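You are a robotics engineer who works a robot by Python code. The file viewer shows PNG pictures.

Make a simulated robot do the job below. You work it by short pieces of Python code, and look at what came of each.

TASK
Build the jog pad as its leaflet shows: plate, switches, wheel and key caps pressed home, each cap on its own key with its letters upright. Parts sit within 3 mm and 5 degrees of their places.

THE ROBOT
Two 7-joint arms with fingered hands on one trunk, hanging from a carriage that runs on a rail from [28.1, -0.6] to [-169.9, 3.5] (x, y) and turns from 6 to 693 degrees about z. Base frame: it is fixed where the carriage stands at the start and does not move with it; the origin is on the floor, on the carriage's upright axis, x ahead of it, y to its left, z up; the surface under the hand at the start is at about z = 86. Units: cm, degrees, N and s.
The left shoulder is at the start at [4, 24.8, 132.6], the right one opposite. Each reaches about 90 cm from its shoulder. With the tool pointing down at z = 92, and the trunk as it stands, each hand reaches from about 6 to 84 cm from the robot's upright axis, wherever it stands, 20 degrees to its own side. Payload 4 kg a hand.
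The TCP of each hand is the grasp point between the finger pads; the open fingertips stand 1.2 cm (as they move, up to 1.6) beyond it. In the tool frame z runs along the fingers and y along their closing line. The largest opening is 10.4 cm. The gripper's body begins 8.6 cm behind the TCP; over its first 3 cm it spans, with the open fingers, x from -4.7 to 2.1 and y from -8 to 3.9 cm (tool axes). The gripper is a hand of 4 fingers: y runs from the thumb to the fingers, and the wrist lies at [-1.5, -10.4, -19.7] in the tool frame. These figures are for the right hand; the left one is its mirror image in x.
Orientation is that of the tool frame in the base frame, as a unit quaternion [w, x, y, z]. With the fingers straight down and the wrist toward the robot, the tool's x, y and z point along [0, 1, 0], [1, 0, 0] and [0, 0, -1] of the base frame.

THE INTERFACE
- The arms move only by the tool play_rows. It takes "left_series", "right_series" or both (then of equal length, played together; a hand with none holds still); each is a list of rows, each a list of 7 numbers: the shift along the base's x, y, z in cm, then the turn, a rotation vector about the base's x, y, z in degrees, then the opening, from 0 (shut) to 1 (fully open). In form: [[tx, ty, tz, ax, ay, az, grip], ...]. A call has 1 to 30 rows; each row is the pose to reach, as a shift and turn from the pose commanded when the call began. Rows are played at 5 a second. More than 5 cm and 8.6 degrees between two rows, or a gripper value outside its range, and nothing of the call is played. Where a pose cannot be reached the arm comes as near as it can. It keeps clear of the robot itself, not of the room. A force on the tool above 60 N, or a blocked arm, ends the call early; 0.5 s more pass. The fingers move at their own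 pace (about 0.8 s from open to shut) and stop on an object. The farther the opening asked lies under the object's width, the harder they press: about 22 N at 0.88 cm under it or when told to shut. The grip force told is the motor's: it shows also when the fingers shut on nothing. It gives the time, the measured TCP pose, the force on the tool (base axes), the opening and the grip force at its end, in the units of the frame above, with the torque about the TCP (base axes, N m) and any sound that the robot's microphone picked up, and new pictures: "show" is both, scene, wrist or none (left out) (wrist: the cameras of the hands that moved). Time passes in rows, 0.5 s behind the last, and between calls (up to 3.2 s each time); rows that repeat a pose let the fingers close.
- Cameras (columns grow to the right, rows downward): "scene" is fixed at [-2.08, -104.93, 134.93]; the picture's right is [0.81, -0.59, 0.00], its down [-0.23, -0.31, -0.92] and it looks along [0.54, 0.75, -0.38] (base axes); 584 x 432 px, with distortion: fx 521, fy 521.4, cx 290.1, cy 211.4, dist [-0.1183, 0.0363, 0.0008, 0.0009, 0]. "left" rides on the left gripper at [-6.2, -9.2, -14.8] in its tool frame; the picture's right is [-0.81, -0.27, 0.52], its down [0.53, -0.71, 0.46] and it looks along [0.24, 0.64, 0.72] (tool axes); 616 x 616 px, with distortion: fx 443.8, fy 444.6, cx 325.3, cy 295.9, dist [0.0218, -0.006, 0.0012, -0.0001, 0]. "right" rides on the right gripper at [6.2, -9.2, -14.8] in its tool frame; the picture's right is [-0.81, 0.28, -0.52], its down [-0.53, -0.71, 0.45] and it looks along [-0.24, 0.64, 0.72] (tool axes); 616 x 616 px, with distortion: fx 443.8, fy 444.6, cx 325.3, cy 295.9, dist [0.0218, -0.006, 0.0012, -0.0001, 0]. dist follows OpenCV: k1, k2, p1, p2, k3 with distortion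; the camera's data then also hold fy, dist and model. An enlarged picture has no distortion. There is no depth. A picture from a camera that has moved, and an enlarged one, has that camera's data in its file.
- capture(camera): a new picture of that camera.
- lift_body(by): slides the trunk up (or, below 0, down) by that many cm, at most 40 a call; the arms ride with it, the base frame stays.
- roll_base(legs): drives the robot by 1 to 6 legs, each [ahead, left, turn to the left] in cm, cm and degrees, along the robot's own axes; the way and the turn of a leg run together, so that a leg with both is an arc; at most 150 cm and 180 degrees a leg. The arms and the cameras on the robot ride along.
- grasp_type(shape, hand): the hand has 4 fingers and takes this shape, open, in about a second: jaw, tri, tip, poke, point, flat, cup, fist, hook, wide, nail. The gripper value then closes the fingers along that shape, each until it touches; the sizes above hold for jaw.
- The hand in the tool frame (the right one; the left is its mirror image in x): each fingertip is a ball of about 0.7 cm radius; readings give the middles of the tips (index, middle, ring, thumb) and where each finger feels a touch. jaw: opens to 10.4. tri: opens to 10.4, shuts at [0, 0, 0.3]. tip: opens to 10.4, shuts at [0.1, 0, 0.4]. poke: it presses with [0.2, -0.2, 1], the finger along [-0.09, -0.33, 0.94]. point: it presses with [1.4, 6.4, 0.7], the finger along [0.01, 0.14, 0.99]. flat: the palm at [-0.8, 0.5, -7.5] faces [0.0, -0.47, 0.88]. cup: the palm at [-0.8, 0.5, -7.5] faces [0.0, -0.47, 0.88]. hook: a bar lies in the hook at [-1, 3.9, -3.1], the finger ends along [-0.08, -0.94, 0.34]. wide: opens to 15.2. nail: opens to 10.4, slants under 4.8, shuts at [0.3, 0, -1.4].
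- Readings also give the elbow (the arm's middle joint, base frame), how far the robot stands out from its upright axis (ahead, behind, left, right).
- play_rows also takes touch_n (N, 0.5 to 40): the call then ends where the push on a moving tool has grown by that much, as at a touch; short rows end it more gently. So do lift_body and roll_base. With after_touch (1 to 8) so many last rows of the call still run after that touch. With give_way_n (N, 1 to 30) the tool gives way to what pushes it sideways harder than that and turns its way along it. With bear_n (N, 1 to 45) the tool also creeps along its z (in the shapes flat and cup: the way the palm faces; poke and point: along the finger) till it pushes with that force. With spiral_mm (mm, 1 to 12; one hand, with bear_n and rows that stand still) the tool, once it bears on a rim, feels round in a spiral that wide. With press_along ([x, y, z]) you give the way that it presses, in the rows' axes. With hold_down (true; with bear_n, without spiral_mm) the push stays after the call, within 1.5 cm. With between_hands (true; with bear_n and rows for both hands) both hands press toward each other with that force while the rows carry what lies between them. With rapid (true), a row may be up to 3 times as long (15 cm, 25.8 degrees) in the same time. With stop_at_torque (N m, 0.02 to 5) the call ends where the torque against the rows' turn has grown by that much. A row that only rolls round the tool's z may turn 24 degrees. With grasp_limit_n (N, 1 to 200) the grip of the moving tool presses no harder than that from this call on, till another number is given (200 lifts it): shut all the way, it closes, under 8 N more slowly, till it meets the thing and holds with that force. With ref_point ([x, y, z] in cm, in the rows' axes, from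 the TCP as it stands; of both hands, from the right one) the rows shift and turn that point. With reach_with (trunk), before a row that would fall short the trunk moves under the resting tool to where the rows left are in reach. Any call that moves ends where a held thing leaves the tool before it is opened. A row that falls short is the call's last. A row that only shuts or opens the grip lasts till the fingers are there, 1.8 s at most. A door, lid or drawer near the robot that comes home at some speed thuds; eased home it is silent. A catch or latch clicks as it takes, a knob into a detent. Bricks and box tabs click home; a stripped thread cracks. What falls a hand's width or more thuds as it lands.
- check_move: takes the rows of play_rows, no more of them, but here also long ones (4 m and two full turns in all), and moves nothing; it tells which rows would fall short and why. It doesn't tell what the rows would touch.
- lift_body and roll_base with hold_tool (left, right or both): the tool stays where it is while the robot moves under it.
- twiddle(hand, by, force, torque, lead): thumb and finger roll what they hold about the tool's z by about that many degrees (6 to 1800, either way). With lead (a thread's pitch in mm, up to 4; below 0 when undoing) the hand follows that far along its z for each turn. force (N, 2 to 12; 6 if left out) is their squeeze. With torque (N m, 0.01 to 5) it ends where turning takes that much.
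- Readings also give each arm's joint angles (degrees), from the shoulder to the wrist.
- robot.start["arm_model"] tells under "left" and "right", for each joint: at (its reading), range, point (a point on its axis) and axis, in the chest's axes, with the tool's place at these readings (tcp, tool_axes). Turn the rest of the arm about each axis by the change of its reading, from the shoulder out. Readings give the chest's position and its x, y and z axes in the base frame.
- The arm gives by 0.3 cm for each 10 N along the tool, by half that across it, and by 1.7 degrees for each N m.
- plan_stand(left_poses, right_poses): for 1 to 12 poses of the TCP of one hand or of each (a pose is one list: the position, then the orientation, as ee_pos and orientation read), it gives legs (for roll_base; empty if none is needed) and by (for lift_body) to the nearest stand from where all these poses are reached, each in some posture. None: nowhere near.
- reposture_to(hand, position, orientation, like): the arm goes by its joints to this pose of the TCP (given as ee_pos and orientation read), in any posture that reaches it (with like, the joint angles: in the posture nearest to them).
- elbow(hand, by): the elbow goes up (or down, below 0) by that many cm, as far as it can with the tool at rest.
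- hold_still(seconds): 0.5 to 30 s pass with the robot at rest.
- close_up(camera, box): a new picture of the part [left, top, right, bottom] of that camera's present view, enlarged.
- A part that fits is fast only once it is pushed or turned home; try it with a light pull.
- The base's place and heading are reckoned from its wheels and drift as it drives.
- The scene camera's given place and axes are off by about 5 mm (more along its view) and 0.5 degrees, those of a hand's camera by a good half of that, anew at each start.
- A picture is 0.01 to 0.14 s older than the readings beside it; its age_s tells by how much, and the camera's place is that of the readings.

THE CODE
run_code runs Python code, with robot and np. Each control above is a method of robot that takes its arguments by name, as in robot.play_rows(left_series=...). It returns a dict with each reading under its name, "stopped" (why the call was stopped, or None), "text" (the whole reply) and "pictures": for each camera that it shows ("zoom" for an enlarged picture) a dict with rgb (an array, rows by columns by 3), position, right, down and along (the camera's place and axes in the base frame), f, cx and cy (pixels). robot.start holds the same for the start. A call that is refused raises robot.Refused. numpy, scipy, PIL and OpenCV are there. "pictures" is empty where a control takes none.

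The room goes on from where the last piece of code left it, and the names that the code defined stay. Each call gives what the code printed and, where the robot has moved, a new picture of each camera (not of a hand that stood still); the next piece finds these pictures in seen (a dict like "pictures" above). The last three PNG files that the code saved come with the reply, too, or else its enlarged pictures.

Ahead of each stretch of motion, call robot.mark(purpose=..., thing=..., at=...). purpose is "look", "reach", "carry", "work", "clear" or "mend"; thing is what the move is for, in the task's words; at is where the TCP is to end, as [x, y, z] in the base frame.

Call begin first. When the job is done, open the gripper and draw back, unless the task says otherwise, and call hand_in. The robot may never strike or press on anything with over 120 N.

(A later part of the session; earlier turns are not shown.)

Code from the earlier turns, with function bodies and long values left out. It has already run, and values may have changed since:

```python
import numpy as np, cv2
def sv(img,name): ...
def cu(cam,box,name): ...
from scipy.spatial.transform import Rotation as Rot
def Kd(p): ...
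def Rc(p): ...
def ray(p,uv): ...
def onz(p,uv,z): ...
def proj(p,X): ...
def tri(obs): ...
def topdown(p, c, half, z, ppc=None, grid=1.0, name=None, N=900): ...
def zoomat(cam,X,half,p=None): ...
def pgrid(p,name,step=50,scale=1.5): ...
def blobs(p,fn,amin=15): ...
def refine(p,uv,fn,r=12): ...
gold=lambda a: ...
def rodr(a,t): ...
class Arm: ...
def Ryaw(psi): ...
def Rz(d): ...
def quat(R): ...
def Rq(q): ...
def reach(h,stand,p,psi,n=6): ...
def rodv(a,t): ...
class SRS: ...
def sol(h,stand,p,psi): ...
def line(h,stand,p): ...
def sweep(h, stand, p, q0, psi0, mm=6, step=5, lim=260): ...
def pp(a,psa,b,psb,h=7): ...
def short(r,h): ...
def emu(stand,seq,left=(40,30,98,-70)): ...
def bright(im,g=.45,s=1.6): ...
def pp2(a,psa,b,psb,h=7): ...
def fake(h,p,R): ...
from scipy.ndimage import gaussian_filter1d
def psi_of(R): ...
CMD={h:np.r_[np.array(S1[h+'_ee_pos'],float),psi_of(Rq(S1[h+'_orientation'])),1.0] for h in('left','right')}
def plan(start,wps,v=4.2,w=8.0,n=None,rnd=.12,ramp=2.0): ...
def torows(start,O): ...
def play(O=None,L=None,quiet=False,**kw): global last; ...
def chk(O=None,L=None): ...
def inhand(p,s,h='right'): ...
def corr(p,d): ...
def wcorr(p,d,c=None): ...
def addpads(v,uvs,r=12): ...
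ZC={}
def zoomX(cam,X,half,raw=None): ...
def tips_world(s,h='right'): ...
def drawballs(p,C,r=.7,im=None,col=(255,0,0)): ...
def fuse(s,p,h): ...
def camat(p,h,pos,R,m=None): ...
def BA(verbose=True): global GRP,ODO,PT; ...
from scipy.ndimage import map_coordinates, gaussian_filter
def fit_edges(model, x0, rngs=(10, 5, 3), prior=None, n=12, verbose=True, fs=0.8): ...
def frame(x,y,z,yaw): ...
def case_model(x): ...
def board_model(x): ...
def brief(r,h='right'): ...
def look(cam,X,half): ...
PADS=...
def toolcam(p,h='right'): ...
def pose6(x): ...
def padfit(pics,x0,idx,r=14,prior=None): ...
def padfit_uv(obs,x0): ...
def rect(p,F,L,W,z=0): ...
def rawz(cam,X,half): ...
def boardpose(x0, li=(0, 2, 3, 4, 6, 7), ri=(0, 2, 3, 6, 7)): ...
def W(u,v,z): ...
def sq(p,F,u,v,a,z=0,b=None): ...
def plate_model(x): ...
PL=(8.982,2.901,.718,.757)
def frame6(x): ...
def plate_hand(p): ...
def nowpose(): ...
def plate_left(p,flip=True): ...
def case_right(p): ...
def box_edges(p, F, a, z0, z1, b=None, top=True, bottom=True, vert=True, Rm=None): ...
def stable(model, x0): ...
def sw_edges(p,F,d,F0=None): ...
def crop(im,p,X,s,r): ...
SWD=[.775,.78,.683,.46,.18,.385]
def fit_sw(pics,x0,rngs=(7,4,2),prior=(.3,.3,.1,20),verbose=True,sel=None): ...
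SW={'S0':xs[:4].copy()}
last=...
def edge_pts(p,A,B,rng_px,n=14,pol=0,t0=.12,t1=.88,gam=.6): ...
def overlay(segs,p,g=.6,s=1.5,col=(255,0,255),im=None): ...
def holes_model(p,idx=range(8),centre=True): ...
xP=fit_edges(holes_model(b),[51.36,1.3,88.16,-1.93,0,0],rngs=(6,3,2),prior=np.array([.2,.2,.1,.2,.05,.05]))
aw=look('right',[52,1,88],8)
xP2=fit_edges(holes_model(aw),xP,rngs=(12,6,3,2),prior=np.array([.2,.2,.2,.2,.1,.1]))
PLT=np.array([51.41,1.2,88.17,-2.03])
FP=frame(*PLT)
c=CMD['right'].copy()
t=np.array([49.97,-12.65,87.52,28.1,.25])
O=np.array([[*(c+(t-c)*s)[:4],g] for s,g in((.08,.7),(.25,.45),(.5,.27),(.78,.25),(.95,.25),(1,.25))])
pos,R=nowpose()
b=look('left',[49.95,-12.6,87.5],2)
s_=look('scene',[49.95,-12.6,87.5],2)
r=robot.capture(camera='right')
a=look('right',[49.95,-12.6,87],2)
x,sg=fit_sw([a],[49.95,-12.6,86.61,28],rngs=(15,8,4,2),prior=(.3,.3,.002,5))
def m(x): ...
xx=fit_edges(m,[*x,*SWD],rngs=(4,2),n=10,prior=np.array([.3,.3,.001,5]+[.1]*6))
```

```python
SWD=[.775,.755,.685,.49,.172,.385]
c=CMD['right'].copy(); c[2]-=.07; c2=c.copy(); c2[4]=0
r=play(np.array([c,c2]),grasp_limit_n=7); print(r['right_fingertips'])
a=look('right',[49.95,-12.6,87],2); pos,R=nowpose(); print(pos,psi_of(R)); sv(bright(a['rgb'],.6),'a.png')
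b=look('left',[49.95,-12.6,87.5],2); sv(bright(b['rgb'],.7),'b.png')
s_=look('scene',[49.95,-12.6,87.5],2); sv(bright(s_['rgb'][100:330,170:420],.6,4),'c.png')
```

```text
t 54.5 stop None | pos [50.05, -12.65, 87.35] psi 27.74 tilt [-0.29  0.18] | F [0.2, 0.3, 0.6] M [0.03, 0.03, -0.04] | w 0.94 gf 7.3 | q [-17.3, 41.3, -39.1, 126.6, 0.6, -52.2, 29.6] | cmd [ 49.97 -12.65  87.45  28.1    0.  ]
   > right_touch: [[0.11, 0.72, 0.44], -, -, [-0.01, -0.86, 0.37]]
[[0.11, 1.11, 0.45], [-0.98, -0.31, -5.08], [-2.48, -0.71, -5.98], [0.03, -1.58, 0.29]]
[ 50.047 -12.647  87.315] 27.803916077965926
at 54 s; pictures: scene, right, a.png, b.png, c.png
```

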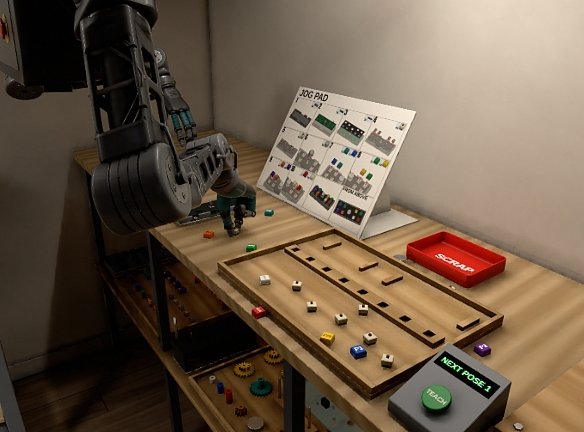

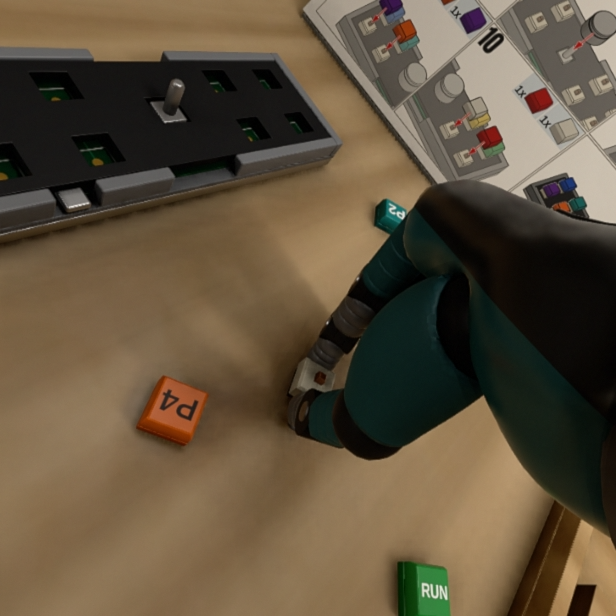

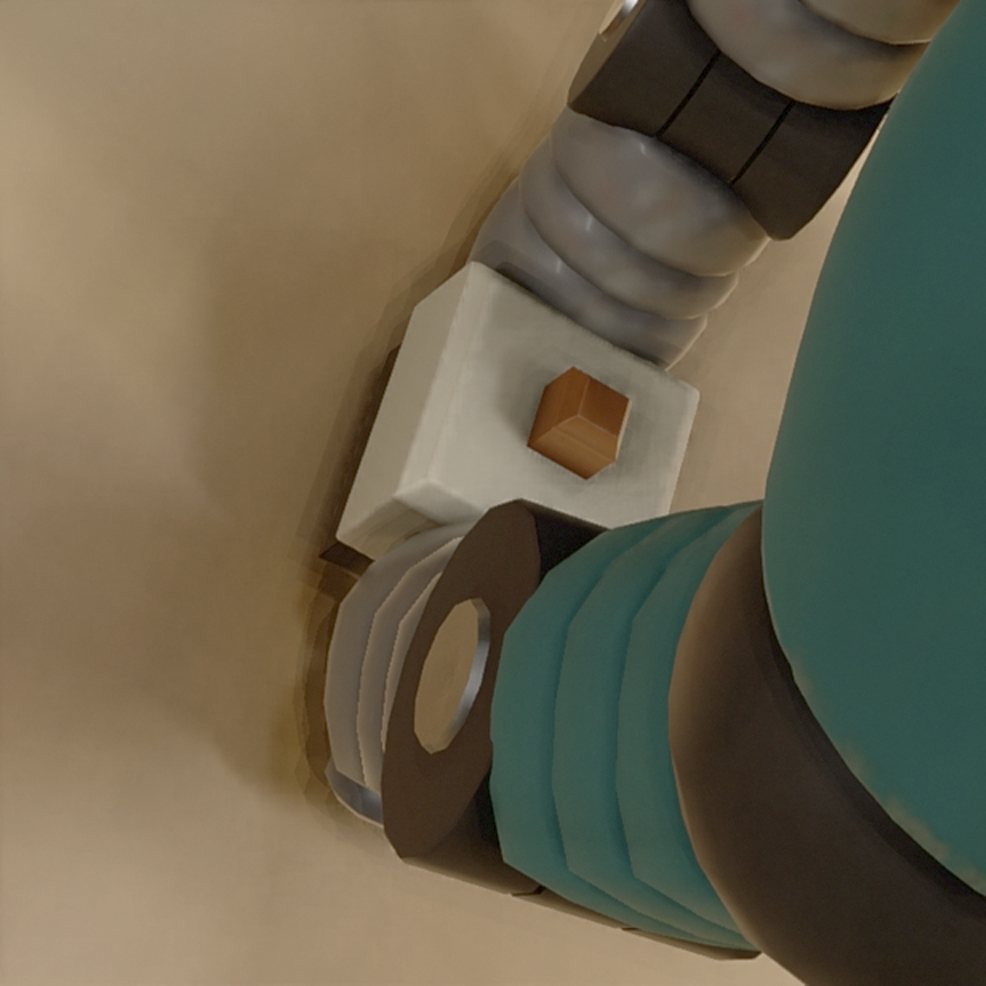

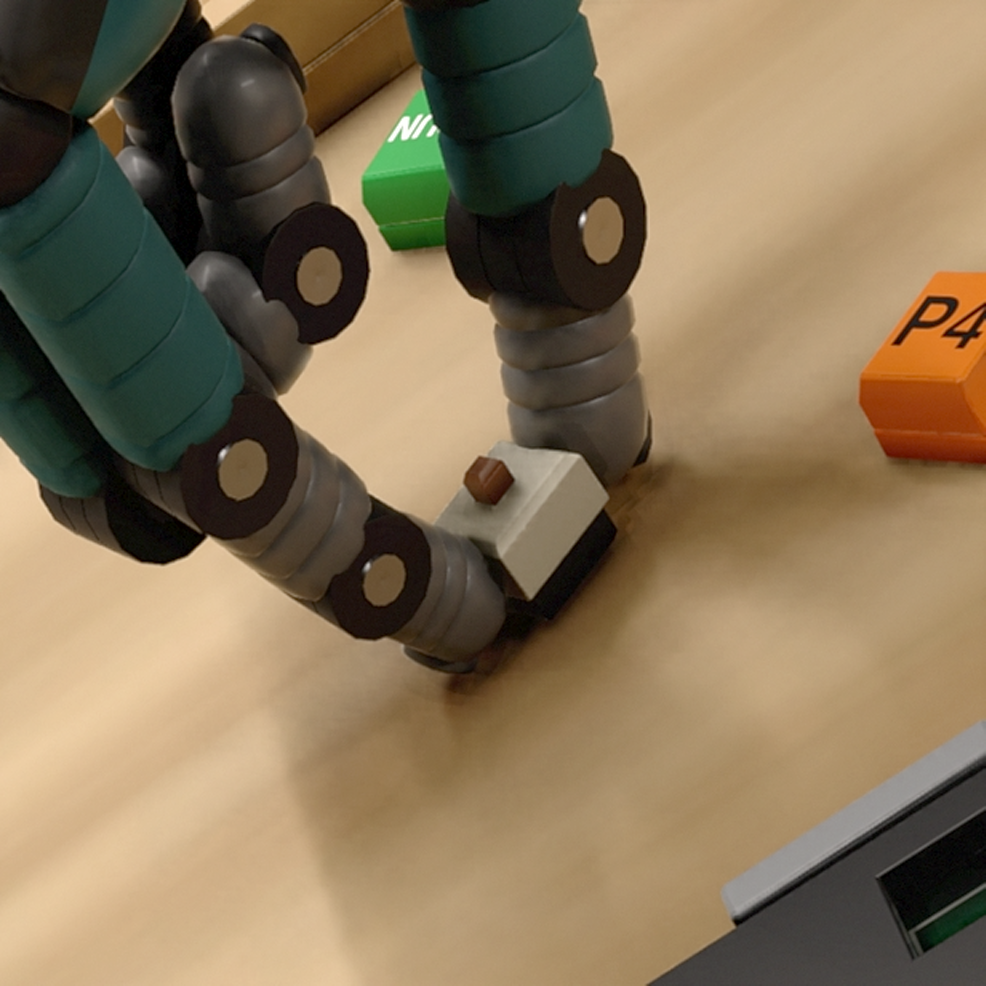

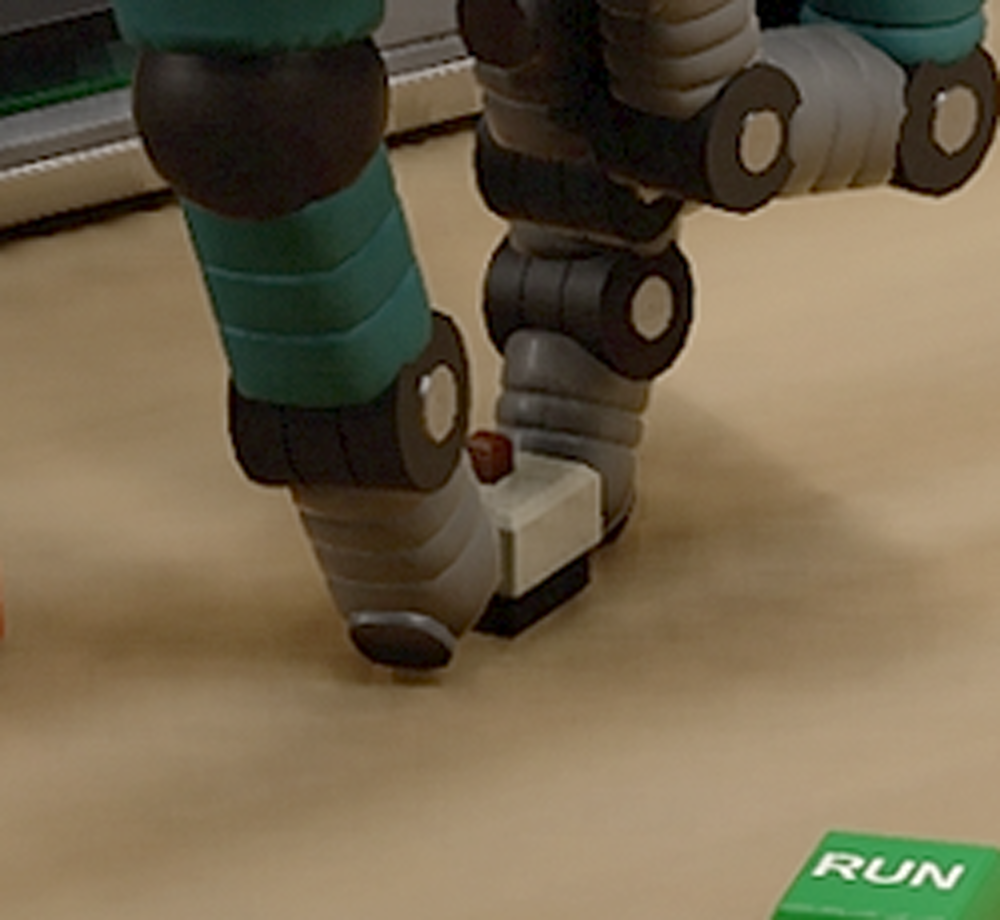

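```python
def ontoolx(p,uv,xt,pos,R):
    v=ray(p,uv)[0]; o=p['position']; t=(xt-(o-pos)@R[:,0])/(v@R[:,0]); return R.T@(o+t*v-pos)
X,e=tri([(a,np.array((453,675))/1.6),(b,np.array((602,230))/1.6)]); print('thumb DIP',R.T@(X-pos),e)
for nm,uv in(('idx DIP',(384,579)),('idx PIP',(243,469)),('thumb DIP',(602,230))): print(nm,ontoolx(b,np.array(uv)/1.6,.95,pos,R))
print('idx nail',ontoolx(b,np.array((470,672))/1.6,.45,pos,R))
def segdist(o,X,A,B):
    # distance between sight lines o->X and segment A-B (sampled)
    T=np.linspace(0,1,7)[:,None]; C=A+T*(B-A); d=X-o; L=np.linalg.norm(d,axis=1); d=d/L[:,None]
    s=np.clip((C-o)@d.T,0,L[None,:]-.05); return np.linalg.norm(o+s[...,None]*d[None]-C[:,None,:],axis=2).min(0)
def hand_caps(ft):
    i,t=np.array(ft[0]),np.array(ft[3]); A=lambda *v:np.array(v,float)
    return [(t,t+A(0,-.7,-1.2),.8),(t+A(-.45,-.85,-1.6),t+A(.45,-.85,-1.6),1.05),(t+A(0,-.9,-1.8),A(-.1,-3.1,-4.8),1.15),(A(-.1,-3.1,-4.8),A(-.4,-4.3,-9),1.75),
            (i,i+A(0,.8,-.9),.74),(i+A(-.3,1,-1.1),i+A(.3,1,-1.1),.95),(i+A(0,1,-1.1),A(.3,3.1,-3),1.0),(A(.3,3.1,-3),A(.8,2.4,-7.5),1.15),(A(-1,2,-3),A(-1,2,-7.5),1.2),(A(-1,2,-3),A(-1,-.4,-4.5),1.1),(A(-2.5,2,-3.3),A(-2.5,-.7,-5),1.1),(A(-2.5,2,-3.3),A(-2.5,2,-7.5),1.2),(A(-1,-.5,-9.5),A(-1.2,-6,-16),3.8)]
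PLACED={} # name -> (u,v,half,top) in the plate frame
def mkocc(pos,R,ft,extra=(),anchor=None,skip=None):
    caps=[(pos+R@A,pos+R@B,r) for A,B,r in hand_caps(ft)]+list(extra)
    boxes=[(np.array([u-h,v-h,0]),np.array([u+h,v+h,top])) for k,(u,v,h,top) in PLACED.items() if k!=skip]+[(np.array([-.4,-.4,0]),np.array([.4,.4,1.6]))]
    Rp=Rz(PLT[3])
    def occ(p,X):
        o=p['position']; m=np.zeros(len(X),bool)
        for A,B,r in caps: m|=segdist(o,X,A,B)<r
        Xl=(X-PLT[:3])@Rp; ol=Rp.T@(o-PLT[:3]); d=ol-Xl; d/=np.linalg.norm(d,axis=1,keepdims=True)
        for lo,hi in boxes:
            t1=(lo-Xl)/d; t2=(hi-Xl)/d; tn=np.minimum(t1,t2).max(1); tf=np.maximum(t1,t2).min(1); m|=(tf>np.maximum(tn,0)+.02)&(tn>.2)
        return m
    return occ
def sw_edges(p,F,d,F0=None):
    A,hA,B,hB,Cs,hC=d; F0=F0 or F
    o=F0(0,0,0); Rm=np.c_[F0(1,0,0)-o,F0(0,1,0)-o,F0(0,0,1)-o]; cam=Rm.T@(p['position']-o)
    sg=[(1,1),(1,-1),(-1,-1),(-1,1)]; vis=[cam[0]>2,cam[1]<-2,cam[0]<-2,cam[1]>2]; far=[cam[0]<0,cam[1]>0,cam[0]>0,cam[1]<0]; out=[]
    ch=.085
    for i in range(4):
        s0,s1=np.array(sg[i]),np.array(sg[(i+1)%4]); k=abs(cam[i%2])/abs(cam[2])
        if far[i]: out.append((p,F(*(s0*A),hA-ch),F(*(s1*A),hA-ch)) if k<1 else (p,F(*(s0*(A-ch)),hA),F(*(s1*(A-ch)),hA)))
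        if vis[i]:
            out.append((p,F(*(s0*A),0),F(*(s1*A),0)))
            if k>.3 and hB: out.append((p,F(*(s0*B),-hB),F(*(s1*B),-hB)))
        if vis[i]!=vis[i-1]:
            out.append((p,F(*(s0*A),0),F(*(s0*A),hA-ch)))
            if hB: out.append((p,F(*(s0*B),-hB),F(*(s0*B),-.2)))
        if far[i]: out.append((p,F(*(s0*.125),hA+hC),F(*(s1*.125),hA+hC)) if k>.45 else (p,F(*(s0*Cs),hA+hC-.12),F(*(s1*Cs),hA+hC-.12)))
        if vis[i]: out.append((p,F(*(s0*Cs),hA),F(*(s1*Cs),hA)))
    return out
# size calibration on the untouched switch (three earlier views + the close one)
F0=frame(*SW['S0'])
def m(x): return sum([sw_edges(ZC[v],frame(*(np.array(x[:4])+np.r_[x[10+3*k:13+3*k],0])),x[4:10],F0) for k,v in enumerate(('S0_l2','S0_s','S0_l0'))],[])
xs=fit_edges(m,[*SW['S0'],*SWD]+[0]*9,rngs=(4,2),n=10,prior=np.array([1,1,1,50]+[1]*6+[.03]*9))
ft=last['right_fingertips']
for p in(a,b,s_): p['occ']=mkocc(pos,R,ft)
F0=frame(50,-12.66,86.61,28)
def m(x): return sum([sw_edges(p,frame6(np.array(x[:6])+np.r_[x[6+3*k:9+3*k],0,0,0]),SWD,F0) for k,p in enumerate((a,b,s_))],[])
x=fit_edges(m,[49.98,-12.66,86.61,28,0,0]+[0]*9,rngs=(10,5,3),n=10,prior=np.array([.2,.2,.2,3,3,3]+[.001]*3+[.08]*6))
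print('in tool',R.T@(x[:3]-pos))
sv(np.hstack([crop(overlay(m(x),p,.6,s),p,x[:3]+[0,0,.2],s,230) for p,s in((a,1.3),(b,2.6),(s_,5))]),'a.png')
```

```text
thumb DIP [ 0.89  -2.526 -1.727] [0.059, 0.059]
idx DIP [ 0.95   1.966 -0.956]
idx PIP [ 0.95   2.618 -3.187]
thumb DIP [ 0.95  -2.547 -1.709]
idx nail [0.45  1.516 1.023]
fit [ 49.843 -12.508  86.577  28.386   0.764   0.797   0.679   0.45    0.19    0.411   0.      0.     -0.005   0.104  -0.001   0.003  -0.097   0.      0.305] med|r| 0.24 inl 0.97 n 438
fit [ 49.761 -12.654  86.865  28.475   3.299   0.771  -0.      0.      0.      0.064   0.369  -0.032   0.029  -0.035  -0.125] med|r| 0.45 inl 0.78 n 262
in tool [ 0.125 -0.255  0.452]
at 54 s; pictures: a.png
```

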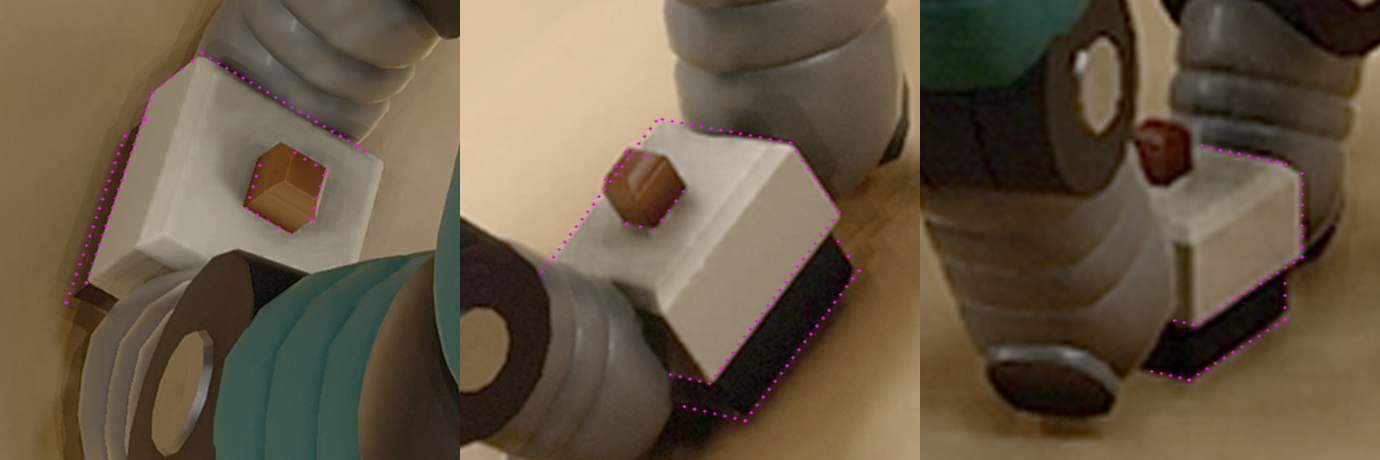

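```python
def fit_edges(model,x0,rngs=(10,5,3),prior=None,n=12,verbose=True,fs=.9,sig=.7,xp=None):
    global FITSD
    x=np.array(x0,float); xp=x.copy() if xp is None else np.array(xp,float)
    for rg in rngs:
        segs=model(x); M=[edge_pts(sg[0],np.array(sg[1],float),np.array(sg[2],float),rg,n) for sg in segs]
        Q=[np.array([k[1] for k in m]) if m else None for m in M]; use=[i for i,q in enumerate(Q) if q is not None]
        if not use: print('no edges'); return x
        def er(y):
            sg=model(y); R=[]; cache={}
            for i in use: cache.setdefault(id(sg[i][0]),(sg[i][0],[]))[1].append(i)
            uv={}
            for p,ii in cache.values():
                P=proj(p,np.array([[sg[i][1],sg[i][2]] for i in ii]).reshape(-1,3)).reshape(-1,2,2)
                for i,q in zip(ii,P): uv[i]=q
            for i in use:
                a,b=uv[i]; d=(b-a)/np.linalg.norm(b-a); q=Q[i]-a; R.append(q[:,1]*d[0]-q[:,0]*d[1])
            return np.concatenate(R)
        sc=max(fs,rg/3.5); pr=np.array(prior,float) if prior is not None else np.full(len(x),1e3)
        for it in range(4):
            r=er(x); J=np.c_[[(er(x+1e-4*e)-r)/1e-4 for e in np.eye(len(x))]].T if it%2==0 else J
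            w=1/(1+(r/(sc*(2 if it==0 else 1)))**2)/(sig*sc/fs)**2*(2.5/n)
            H=J.T@(J*w[:,None])+np.diag(1/pr**2); x=x-np.linalg.solve(H,J.T@(w*r)+(x-xp)/pr**2)
    r=er(x); FITSD=np.sqrt(np.diag(np.linalg.inv(H)))
    if verbose: print('fit',x,'sd',FITSD[:6],'med|r| %.2f inl %.2f n %d'%(np.median(np.abs(r)),np.mean(np.abs(r)<1.5),len(r)))
    return x
F0=frame(*SW['S0'])
def m(x): return sum([sw_edges(ZC[v],frame(*(np.array(x[:4])+np.r_[x[10+3*k:13+3*k],0])),x[4:10],F0) for k,v in enumerate(('S0_l2','S0_s','S0_l0'))],[])
xs=fit_edges(m,[*SW['S0'],*SWD]+[0]*9,rngs=(4,2),n=10,prior=np.array([1,1,1,50]+[1]*6+[.05]*9))
SWD=[.77,.79,.683,.46,.19,.41]
F0=frame(50,-12.66,86.61,28)
def m(x): return sum([sw_edges(p,frame6(np.array(x[:6])+np.r_[x[6+3*k:9+3*k],0,0,0]),SWD,F0) for k,p in enumerate((a,b,s_))],[])
x=fit_edges(m,[49.98,-12.66,86.61,28,0,0]+[0]*9,rngs=(10,5,3),n=10,prior=np.array([.2,.2,.2,3,3,3]+[.001]*3+[.08]*6))
print('in tool',R.T@(x[:3]-pos))
sv(np.hstack([crop(overlay(m(x),p,.6,s),p,x[:3]+[0,0,.2],s,230) for p,s in((a,1.3),(b,2.6),(s_,5))]),'a.png')
xP2=fit_edges(holes_model(aw:=look('right',[52,1,88],8)),[*PLT,0,0],rngs=(10,5,2),prior=np.array([.2,.2,.2,.15,.1,.1])); print('tcp by plate',PLT[:3]-Rz(PLT[3])@pose6(xP2)[1].T@(xP2[:3]-pos))
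```

```text
fit [ 49.885 -12.546  86.595  28.242   0.768   0.798   0.682   0.449   0.192   0.41   -0.039   0.006  -0.04    0.035  -0.01    0.011   0.004   0.004   0.029] sd [0.033 0.04  0.039 0.368 0.002 0.01 ] med|r| 0.27 inl 0.97 n 419
fit [ 49.908 -12.653  86.645  28.755   2.773  -0.017   0.     -0.      0.     -0.069   0.004  -0.042  -0.062   0.048   0.022] sd [0.031 0.003 0.042 0.381 0.314 0.284] med|r| 0.29 inl 0.94 n 238
in tool [ 0.056 -0.123  0.671]
fit [51.506  1.132 88.072 -2.084  0.038  0.013] sd [0.019 0.021 0.024 0.078 0.079 0.088] med|r| 0.28 inl 0.90 n 357
tcp by plate [ 49.964 -12.581  87.416]
at 54 s; pictures: a.png
```

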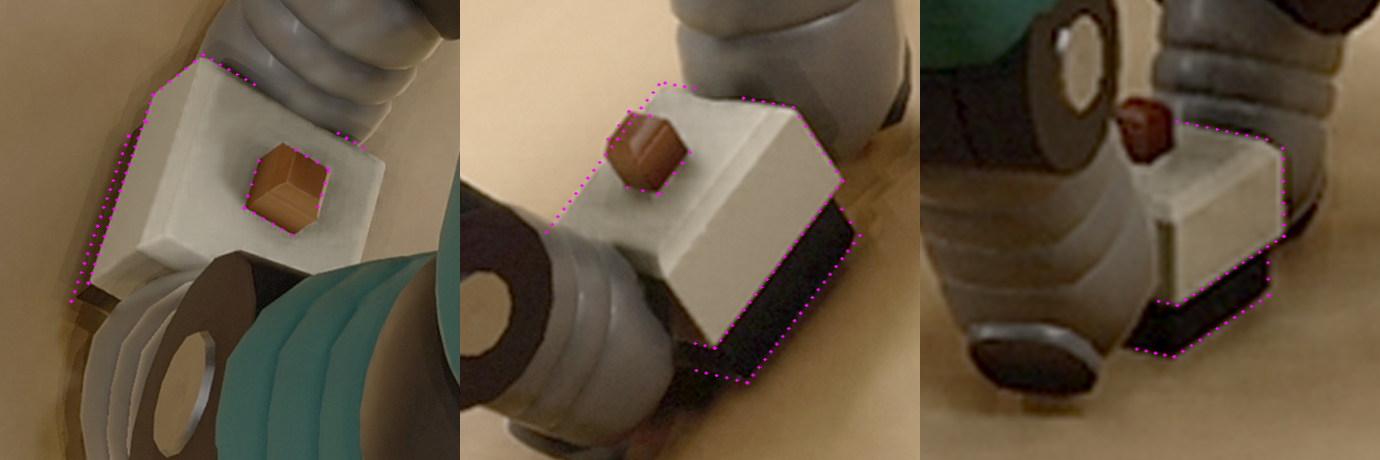

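```python
SWD=[.77,.797,.683,.45,.19,.41]
for h in CMD: CMD[h]=np.r_[CMD[h][:5],0,0]
def Rcmd(c): return Ryaw(c[3])@Rot.from_euler('XY',c[5:7],degrees=True).as_matrix()
def tocmd(p,R,g,psi_near):
    ps=psi_of(R); ps+=360*np.round((psi_near-ps)/360)
    for _ in range(3):
        e=Rot.from_matrix(Ryaw(ps).T@R).as_euler('ZXY',degrees=True); ps-=e[0]
    return np.r_[p,ps,g,e[1],e[2]]
def torows(start,O):
    out=[]; R0=Rcmd(start)
    for a in O:
        rv=np.degrees(Rot.from_matrix(Rcmd(a)@R0.T).as_rotvec()); d=a[3]-start[3]; n=np.linalg.norm(rv)
        if abs(d)>90:
            alt=rv*(1-360/n)
            if abs(alt[2]-d)<abs(rv[2]-d): rv=alt
        out.append([*map(float,a[:3]-start[:3]),*map(float,rv),float(a[4])])
    return out
def plan(start,wps,v=4.2,w=8.0,n=None,rnd=.12,ramp=2.0):
    P=np.vstack([start]+[np.r_[a,[0,0]][:7] for a in wps]); K=7
    cost=lambda D:np.maximum(np.linalg.norm(D[:,:3],axis=1)/v,np.linalg.norm(D[:,[3,5,6]],axis=1)/w)+1e-6
    s=np.r_[0,np.cumsum(cost(np.diff(P,axis=0)))]; u=np.linspace(0,s[-1],600)
    D=np.c_[[np.interp(u,s,P[:,i]) for i in range(K)]].T
    if len(P)>2 and rnd:
        sg=min(rnd*600,.35*600/s[-1]); pad=int(4*sg)+1
        E=np.vstack([2*D[0]-D[pad:0:-1],D,2*D[-1]-D[-2:-pad-2:-1]]); D=gaussian_filter1d(E,sg,axis=0)[pad:-pad]
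    s=np.r_[0,np.cumsum(cost(np.diff(D,axis=0)))]
    N=n or max(1,int(np.ceil(s[-1]+min(ramp,2*np.sqrt(s[-1])))))
    ra=min(ramp,N/2) if N>1 else 0
    t=np.linspace(0,N,N*50+1); vv=np.minimum(1,np.minimum(t,N-t)/ra) if ra else np.ones_like(t)
    c=np.r_[0,np.cumsum((vv[1:]+vv[:-1])/2)]; c=c/c[-1]*s[-1]; q=c[50::50]
    O=np.c_[[np.interp(q,s,D[:,i]) for i in range(K)]].T; O[-1]=P[-1]; O[:,4]=np.clip(O[:,4],0,1)
    return O
def hop(c,t,zc,up=1.8,down=1.2,gmid=None,via=(),**kw):
    # rise, cross at height zc, come straight down on t
    c=np.array(c,float); t=np.array(t,float); d=t-c; L=max(np.hypot(*d[:2]),1e-3); f=min(.3,2./L)
    w1=c.copy(); w1[2]=min(zc,c[2]+up); w2=c+d*f; w2[2]=zc; w3=t-d*f; w3[2]=zc; w4=t.copy(); w4[2]=min(zc,t[2]+down)
    if gmid is not None: w2[4]=w3[4]=w4[4]=gmid
    return plan(c,[w1,w2,*via,w3,w4,t],**kw)
def place_cmd(relp,relR,target,Rtgt,g,psi_near):
    Rt=Rtgt@relR.T; return tocmd(np.array(target)-Rt@relp,Rt,g,psi_near)
o,Rb=pose6(x); relp=R.T@(o-pos); relR=R.T@Rb; relp[2]=.8; relp[1]=-.05
t=place_cmd(relp,relR,FP(*PADS[3,:2],.8),Rz(PLT[3]),0,0); print(t)
O=hop(CMD['right'],t+[0,0,.08,0,0,0,0],91.2,v=3.5); print(O)
robot.mark(purpose='carry',thing='switch',at=[float(v) for v in t[:3]-[0,0,.6]])
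if chk(O):
    r=play(O); print(r['right_fingertips'])
    H=FP(*PADS[3,:2],.5); a=look('right',H,2); b=look('left',H,2); sv(bright(np.hstack([a['rgb'],b['rgb']]),.55,1.2),'a.png')
```

```text
[43.989 -0.19  89.771 -2.983  0.    -2.585  0.384]
[[ 49.923 -12.552  88.269  27.856   0.     -0.02    0.003]
 [ 49.397 -11.457  90.366  25.124   0.     -0.247   0.037]
 [ 48.044  -8.638  91.193  18.091   0.     -0.832   0.124]
 [ 46.614  -5.658  91.2    10.657   0.     -1.45    0.216]
 [ 45.183  -2.678  91.18    3.224   0.     -2.068   0.307]
 [ 44.173  -0.574  90.555  -2.025   0.     -2.505   0.372]
 [ 43.989  -0.19   89.851  -2.983   0.     -2.585   0.384]]
t 56.4 stop None | pos [44.0, -0.15, 89.64] psi -3.33 tilt [2.52 0.33] | F [0.0, 0.4, -0.9] M [0.01, 0.01, 0.01] | w 0.76 gf 6.8 | q [-25.6, 12.1, -54.6, 121.2, -47.1, -74.1, 58.8] | cmd [43.99 -0.19 89.85 -2.98  0.   -2.58  0.38]
   > right_touch: [[0.05, 0.73, 0.48], -, -, [0.08, -0.98, 0.34]]
[[0.04, 1.12, 0.51], [-0.84, -0.26, -5.91], [-2.5, -0.33, -6.55], [-0.06, -1.43, 0.33]]
at 56 s; pictures: scene, right, a.png
```

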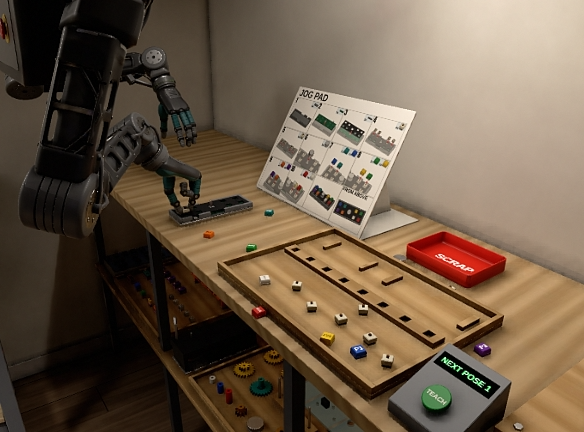

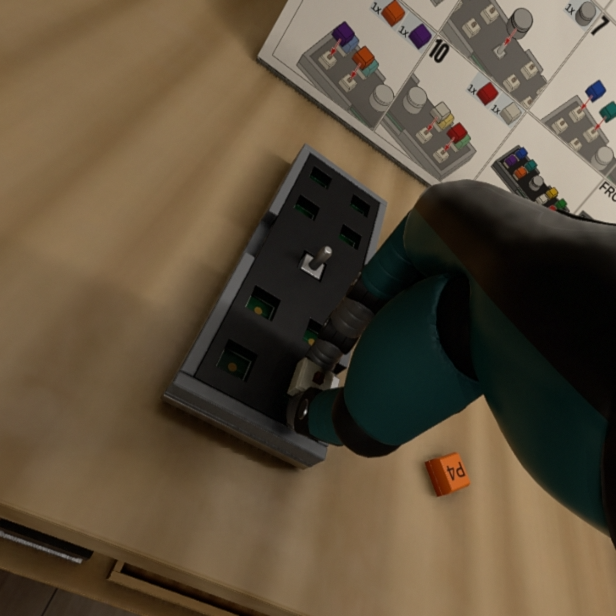

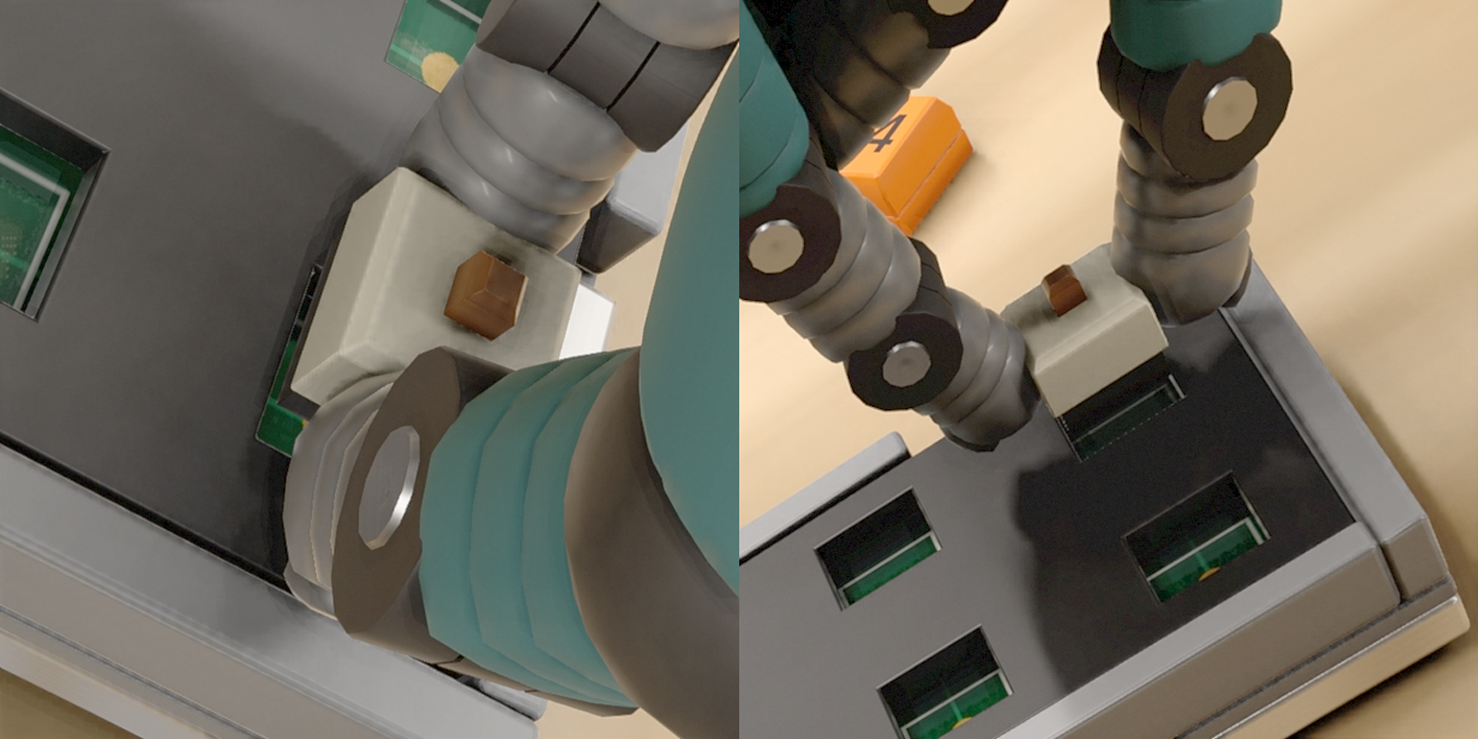

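```python
def rigid(p,Q,src,dst):
    q={k:v for k,v in p.items()}; q['position']=Q@(p['position']-src)+dst; q['right'],q['down'],q['along']=Rc(p)@Q.T; return q
CASE=dict(Lo=9.6,Wo=3.51,Li=9.05,Wi=2.97,z=0.01)
SEAT={}  # pad index -> ('sw'|'cap', pose6 in plate frame)
def plate_feats(p,F,F0):
    o=[]
    if 'W' not in PLACED: o+=sq(p,F,0,0,PL[3])
    for i in range(8):
        if i not in SEAT: o+=sq(p,F,PADS[i,0],PADS[i,1],PL[2])
        else:
            kind,y=SEAT[i]; oo,RR=pose6(y); G=lambda *v,oo=oo,RR=RR:F(*(oo+RR@np.array(v,float))); G0=lambda *v,oo=oo,RR=RR:F0(*(oo+RR@np.array(v,float)))
            o+=sw_edges(p,G,[SWD[0],SWD[1],SWD[2],0,SWD[4],SWD[5]],G0) if kind=='sw' else cap_edges(p,G,G0)
    return o
LASTFIX={'left':np.zeros(6),'scene':np.zeros(6)}
def anchor(cam,H,half=2,wide=((4.5,5),(-4.5,5)),verbose=True,occ=True):
    # pictures of one camera, moved so that the plate is at PLT; first one is the close view on H
    pics=[look(cam,H,half)]+[look(cam,FP(u,0,.3),h) for u,h in wide] if cam!='scene' else [look(cam,FP(0,0,.5),8)]
    pos,R=nowpose(); ft=last['right_fingertips']
    x0=np.r_[PLT,0,0]+(LASTFIX[cam] if cam!='right' else 0)
    pr=np.array([.15,.15,.12,.2,.1,.1]) if cam=='right' else np.array([.1,.1,.04,.12,.03,.03])
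    ex=[(np.array(H)+[0,0,0.],np.array(H)+[0,0,.7],1.05)] if occ else []
    for p in pics: p['occ']=mkocc(pos,R,ft,ex)
    F0=frame6(x0)
    def m(x):
        F=frame6(x); return sum([plate_feats(p,F,F0) for p in pics[1:] or pics],[])
    x=fit_edges(m,x0,rngs=(9,4) if cam!='scene' else (3,),prior=pr,n=8,verbose=False)
    def m2(x):
        F=frame6(x); return sum([plate_feats(p,F,F0) for p in pics],[])
    x=fit_edges(m2,x,rngs=(3,2),prior=pr,n=8,verbose=verbose,xp=x0)
    if cam!='right': LASTFIX[cam]=x-np.r_[PLT,0,0]
    o,Rb=pose6(x); Q=Rz(PLT[3])@Rb.T
    out=[rigid(p,Q,o,PLT[:3]) for p in pics]
    return out,(Q@(pos-o)+PLT[:3],Q@R),m2(x),pics
def anchored(H,cams=('right','left','scene'),occ=True):
    A={}
    for c in cams: A[c]=anchor(c,H,occ=occ)
    pos,R=A['right'][1]; ft=last['right_fingertips']
    for c in cams:
        for p in A[c][0]: p['occ']=mkocc(pos,R,ft)
    return A,pos,R
def inplate(x): 
    o,Rb=pose6(x); return np.r_[Rz(-PLT[3])@(o-PLT[:3]),Rot.from_matrix(Rz(-PLT[3])@Rb).as_euler('ZYX',degrees=True)]
def fit_held(A,x0,edges,cams=('right','left','scene'),rngs=(14,8,4,2.5),prior=(.15,.15,.15,3,6,8)):
    pics=[A[c][0][0] for c in cams]; x=np.array(x0,float); xp=x.copy()
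    for rr in(rngs[:2],rngs[2:]):
        F0=frame6(x); m=lambda y:sum([edges(p,frame6(y),F0) for p in pics],[])
        x=fit_edges(m,x,rngs=rr,n=10,prior=np.array(prior),xp=xp,verbose=rr[-1]==rngs[-1])
    return x,m(x)
swE=lambda p,F,F0:sw_edges(p,F,SWD,F0)
def show3(A,sg,X,name='a.png',extra=True):
    ims=[]
    for c in A:
        p=A[c][0][0]; s=260/(2.0*p['f']/np.linalg.norm(X-p['position']))*1.0
        im=overlay(sg,p,.55,s)
        if extra: im=overlay(plate_feats(p,FP,FP),p,s=s,col=(0,255,255),im=im)
        ims.append(crop(im,p,X,s,250))
    sv(np.hstack(ims),name)
A,pos,R=anchored(H); print('tcp',pos,tocmd(pos,R,0,0),'cmd',CMD['right'])
Rb=R@relR; x0=np.r_[pos+R@relp,Rot.from_matrix(Rb).as_euler('ZYX',degrees=True)]; print(x0)
x,sg=fit_held(A,x0+[0,0,0,0,0,6],swE); print('in plate',inplate(x),'hole',PADS[3]); show3(A,sg,x[:3])
```

```text
fit [51.396  1.079 88.026 -2.07   0.068  0.005] sd [0.017 0.005 0.018 0.021 0.06  0.075] med|r| 0.34 inl 0.99 n 364
fit [51.446  1.238 88.166 -2.149 -0.011 -0.013] sd [0.002 0.013 0.01  0.039 0.026 0.028] med|r| 0.33 inl 0.94 n 369
fit [51.402  1.083 88.143 -2.068 -0.006 -0.001] sd [0.033 0.061 0.027 0.096 0.027 0.03 ] med|r| 0.21 inl 0.99 n 195
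tcp [44.03  -0.09  89.814] [44.03  -0.09  89.814 -3.198  0.    -2.516  0.424] cmd [43.989 -0.19  89.851 -2.983  0.    -2.585  0.384]
[44.019 -0.027 89.013 -2.244  0.068  0.041]
fit [43.962  0.003 89.058 -1.684 -0.056 -0.384] sd [0.004 0.003 0.004 0.299 0.279 0.209] med|r| 0.39 inl 0.88 n 268
in plate [-7.401 -1.461  0.888  0.346 -0.056 -0.384] hole [-7.38 -1.59  0.  ]
at 56 s; pictures: a.png
```

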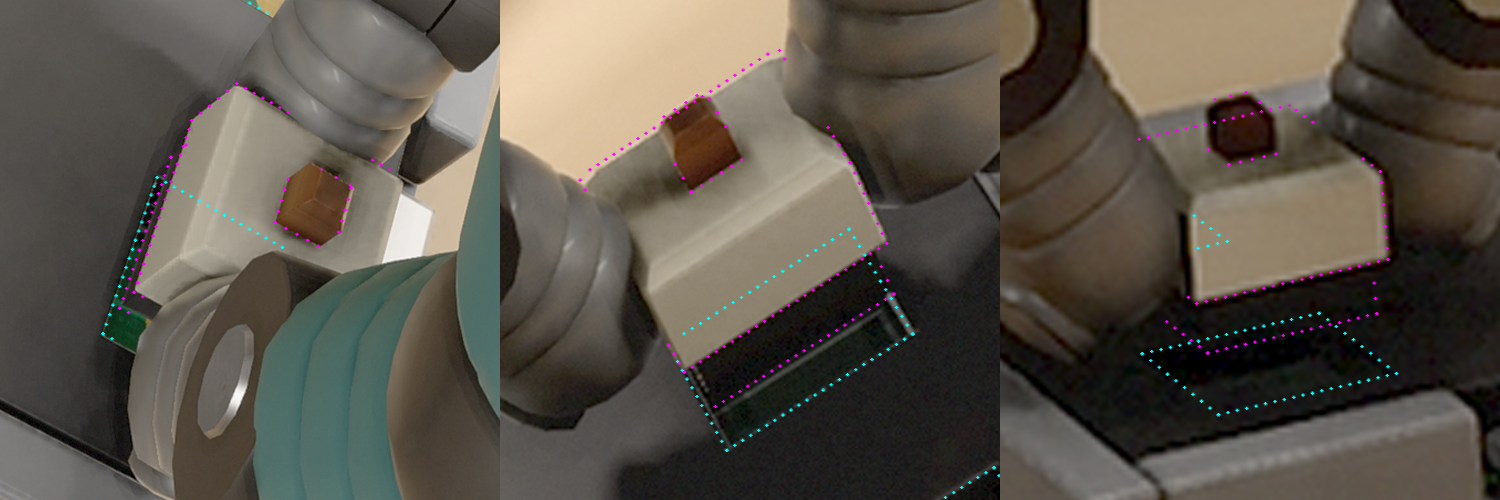

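```python
def corrected(x,tgt,dz,rot=True):
    # command that takes the held part from pose x to tgt (plate frame u,v,yaw), dz lower
    c=CMD['right'].copy(); y=inplate(x); d=Rz(PLT[3])@np.array([tgt[0]-y[0],tgt[1]-y[1],0])
    o,Rb=pose6(x); Q=Rz(PLT[3]+tgt[2])@Rb.T if rot else Rz((tgt[2]-y[3]+180)%360-180)
    pn=o+d+Q@(pos-o); return tocmd(c[:3]+(pn-pos)+[0,0,-dz],Q@Rcmd(c),c[4],c[3])
t=corrected(x,(*PADS[3,:2],0),.33); print(t)
r=play(np.array([t+[0,0,.2,0,0,0,0],t]))
A,pos,R=anchored(FP(*PADS[3,:2],.3)); print('tcp',tocmd(pos,R,0,0))
x,sg=fit_held(A,np.r_[FP(*PADS[3,:2],.56),PLT[3],0,0],swE); print('in plate',inplate(x),'hole',PADS[3]); show3(A,sg,x[:3])
```

```text
[44.006 -0.325 89.52  -3.346  0.    -2.519  0.767]
t 57.2 stop None | pos [43.97, -0.37, 89.34] psi -3.51 tilt [2.54 0.81] | F [-0.4, 0.3, -0.9] M [0.03, -0.01, 0.04] | w 0.76 gf 7.0 | q [-25.8, 12.4, -54.2, 121.1, -46.7, -73.4, 59.5] | cmd [44.01 -0.33 89.52 -3.35  0.   -2.52  0.77]
   > right_touch: [[0.15, 0.78, 0.47], -, -, [0.14, -0.91, 0.33]]
fit [51.357  1.089 88.103 -2.072  0.095  0.037] sd [0.017 0.005 0.017 0.021 0.06  0.074] med|r| 0.32 inl 0.99 n 361
fit [51.434  1.245 88.153 -2.186 -0.019 -0.023] sd [0.002 0.013 0.01  0.039 0.026 0.028] med|r| 0.28 inl 0.95 n 367
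fit [51.393  1.063 88.15  -2.085 -0.015 -0.003] sd [0.033 0.061 0.027 0.097 0.028 0.03 ] med|r| 0.21 inl 0.99 n 188
tcp [44.086 -0.261 89.479 -3.449  0.    -2.48   0.986]
fit [43.985 -0.149 88.754 -2.348  0.925  0.025] sd [0.004 0.003 0.004 0.285 0.263 0.213] med|r| 0.49 inl 0.87 n 270
in plate [-7.373 -1.611  0.584 -0.318  0.925  0.025] hole [-7.38 -1.59  0.  ]
at 57 s; pictures: scene, right, a.png
```

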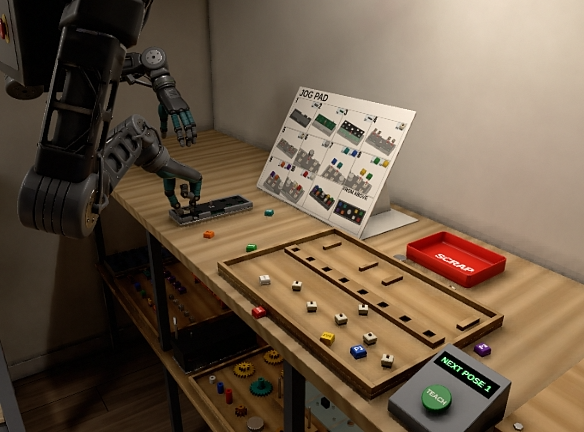

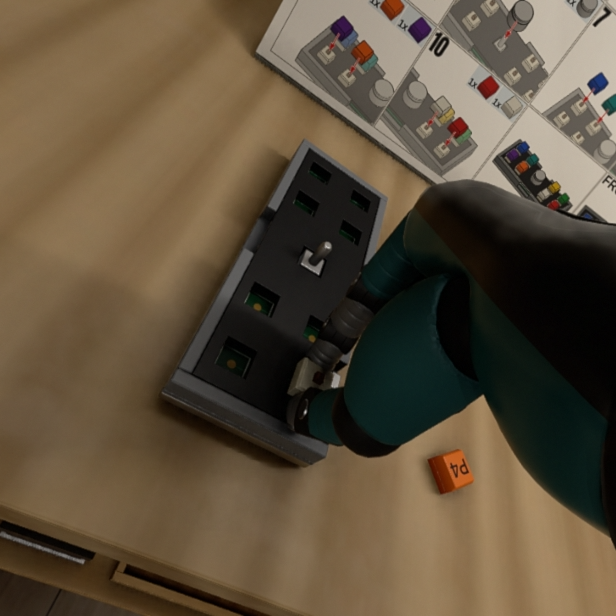

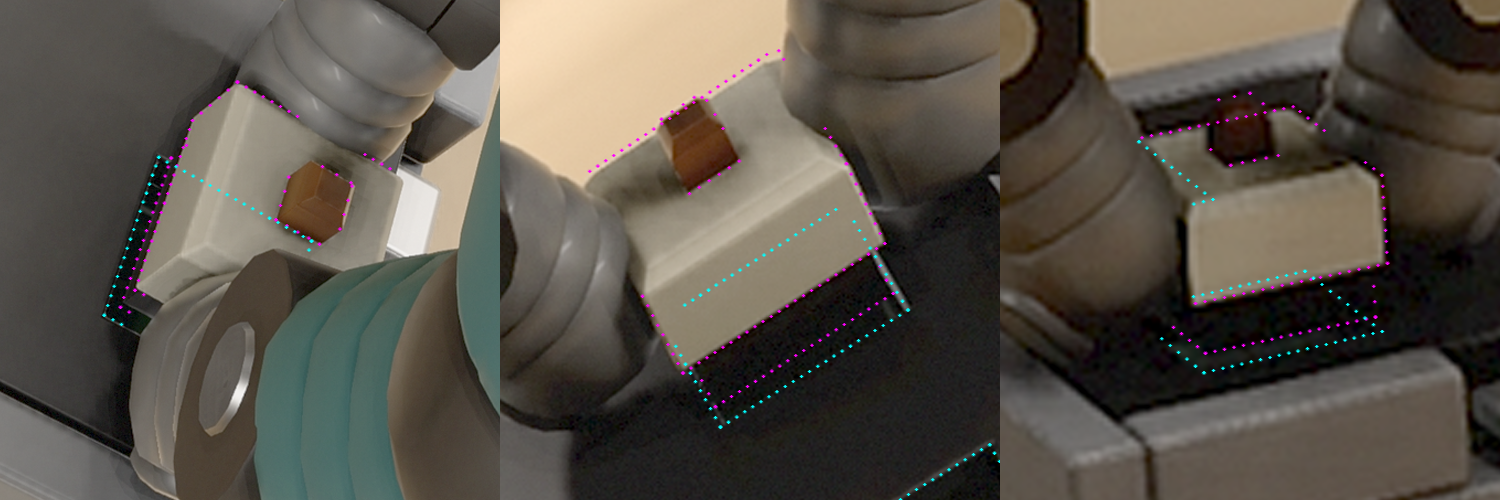

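```python
t=corrected(x,(*PADS[3,:2],0),0,rot=False); t[3]=CMD['right'][3]+.2
O=np.array([t-[0,0,d,0,0,0,0] for d in(.15,.3,.45,.6)])
r=play(O,touch_n=6); print(r['right_fingertips'])
A,pos,R=anchored(FP(*PADS[3,:2],.2)); print('tcp',tocmd(pos,R,0,0))
x,sg=fit_held(A,np.r_[FP(*PADS[3,:2],.3),PLT[3],0,0],swE); print('in plate',inplate(x),'hole',PADS[3]); show3(A,sg,x[:3])
```

```text
t 58.6 stop stopped in row 4 (right hand): the force on the tool changed by as much as was asked; the commanded pose now lies on the row's line, as far along as the tool got | pos [44.08, -0.36, 89.38] psi -3.50 tilt [2.45 0.74] | F [-0.2, 0.7, 0.5] M [0.04, 0.01, -0.03] | w 0.76 gf 7.1 | q [-25.8, 12.3, -54.1, 120.9, -46.7, -73.3, 59.5] | cmd [44.   -0.3  88.92 -3.15  0.   -2.52  0.77]
   > right_touch: [[0.12, 0.65, 0.41], -, -, [0.15, -0.97, 0.46]]
   > stopped in row 4 (right hand): the force on the tool changed by as much as was asked; the commanded pose now lies on the row's line, as far along as the tool got
[[0.04, 1.12, 0.51], [-0.84, -0.26, -5.91], [-2.5, -0.33, -6.55], [-0.06, -1.43, 0.33]]
fit [51.389  1.117 88.138 -2.053  0.074 -0.004] sd [0.017 0.005 0.017 0.021 0.061 0.075] med|r| 0.32 inl 0.98 n 361
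fit [51.429  1.249 88.15  -2.204 -0.025 -0.032] sd [0.002 0.013 0.01  0.039 0.026 0.028] med|r| 0.30 inl 0.95 n 365
fit [51.382  1.046 88.158 -2.099 -0.024 -0.005] sd [0.033 0.061 0.027 0.098 0.028 0.03 ] med|r| 0.21 inl 0.98 n 188
tcp [44.117 -0.212 89.371 -3.444  0.    -2.443  0.914]
fit [43.991 -0.102 88.652 -2.508  1.526 -0.191] sd [0.004 0.003 0.005 0.305 0.295 0.222] med|r| 0.57 inl 0.83 n 262
in plate [-7.368 -1.564  0.482 -0.478  1.526 -0.191] hole [-7.38 -1.59  0.  ]
at 59 s; pictures: scene, a.png
```

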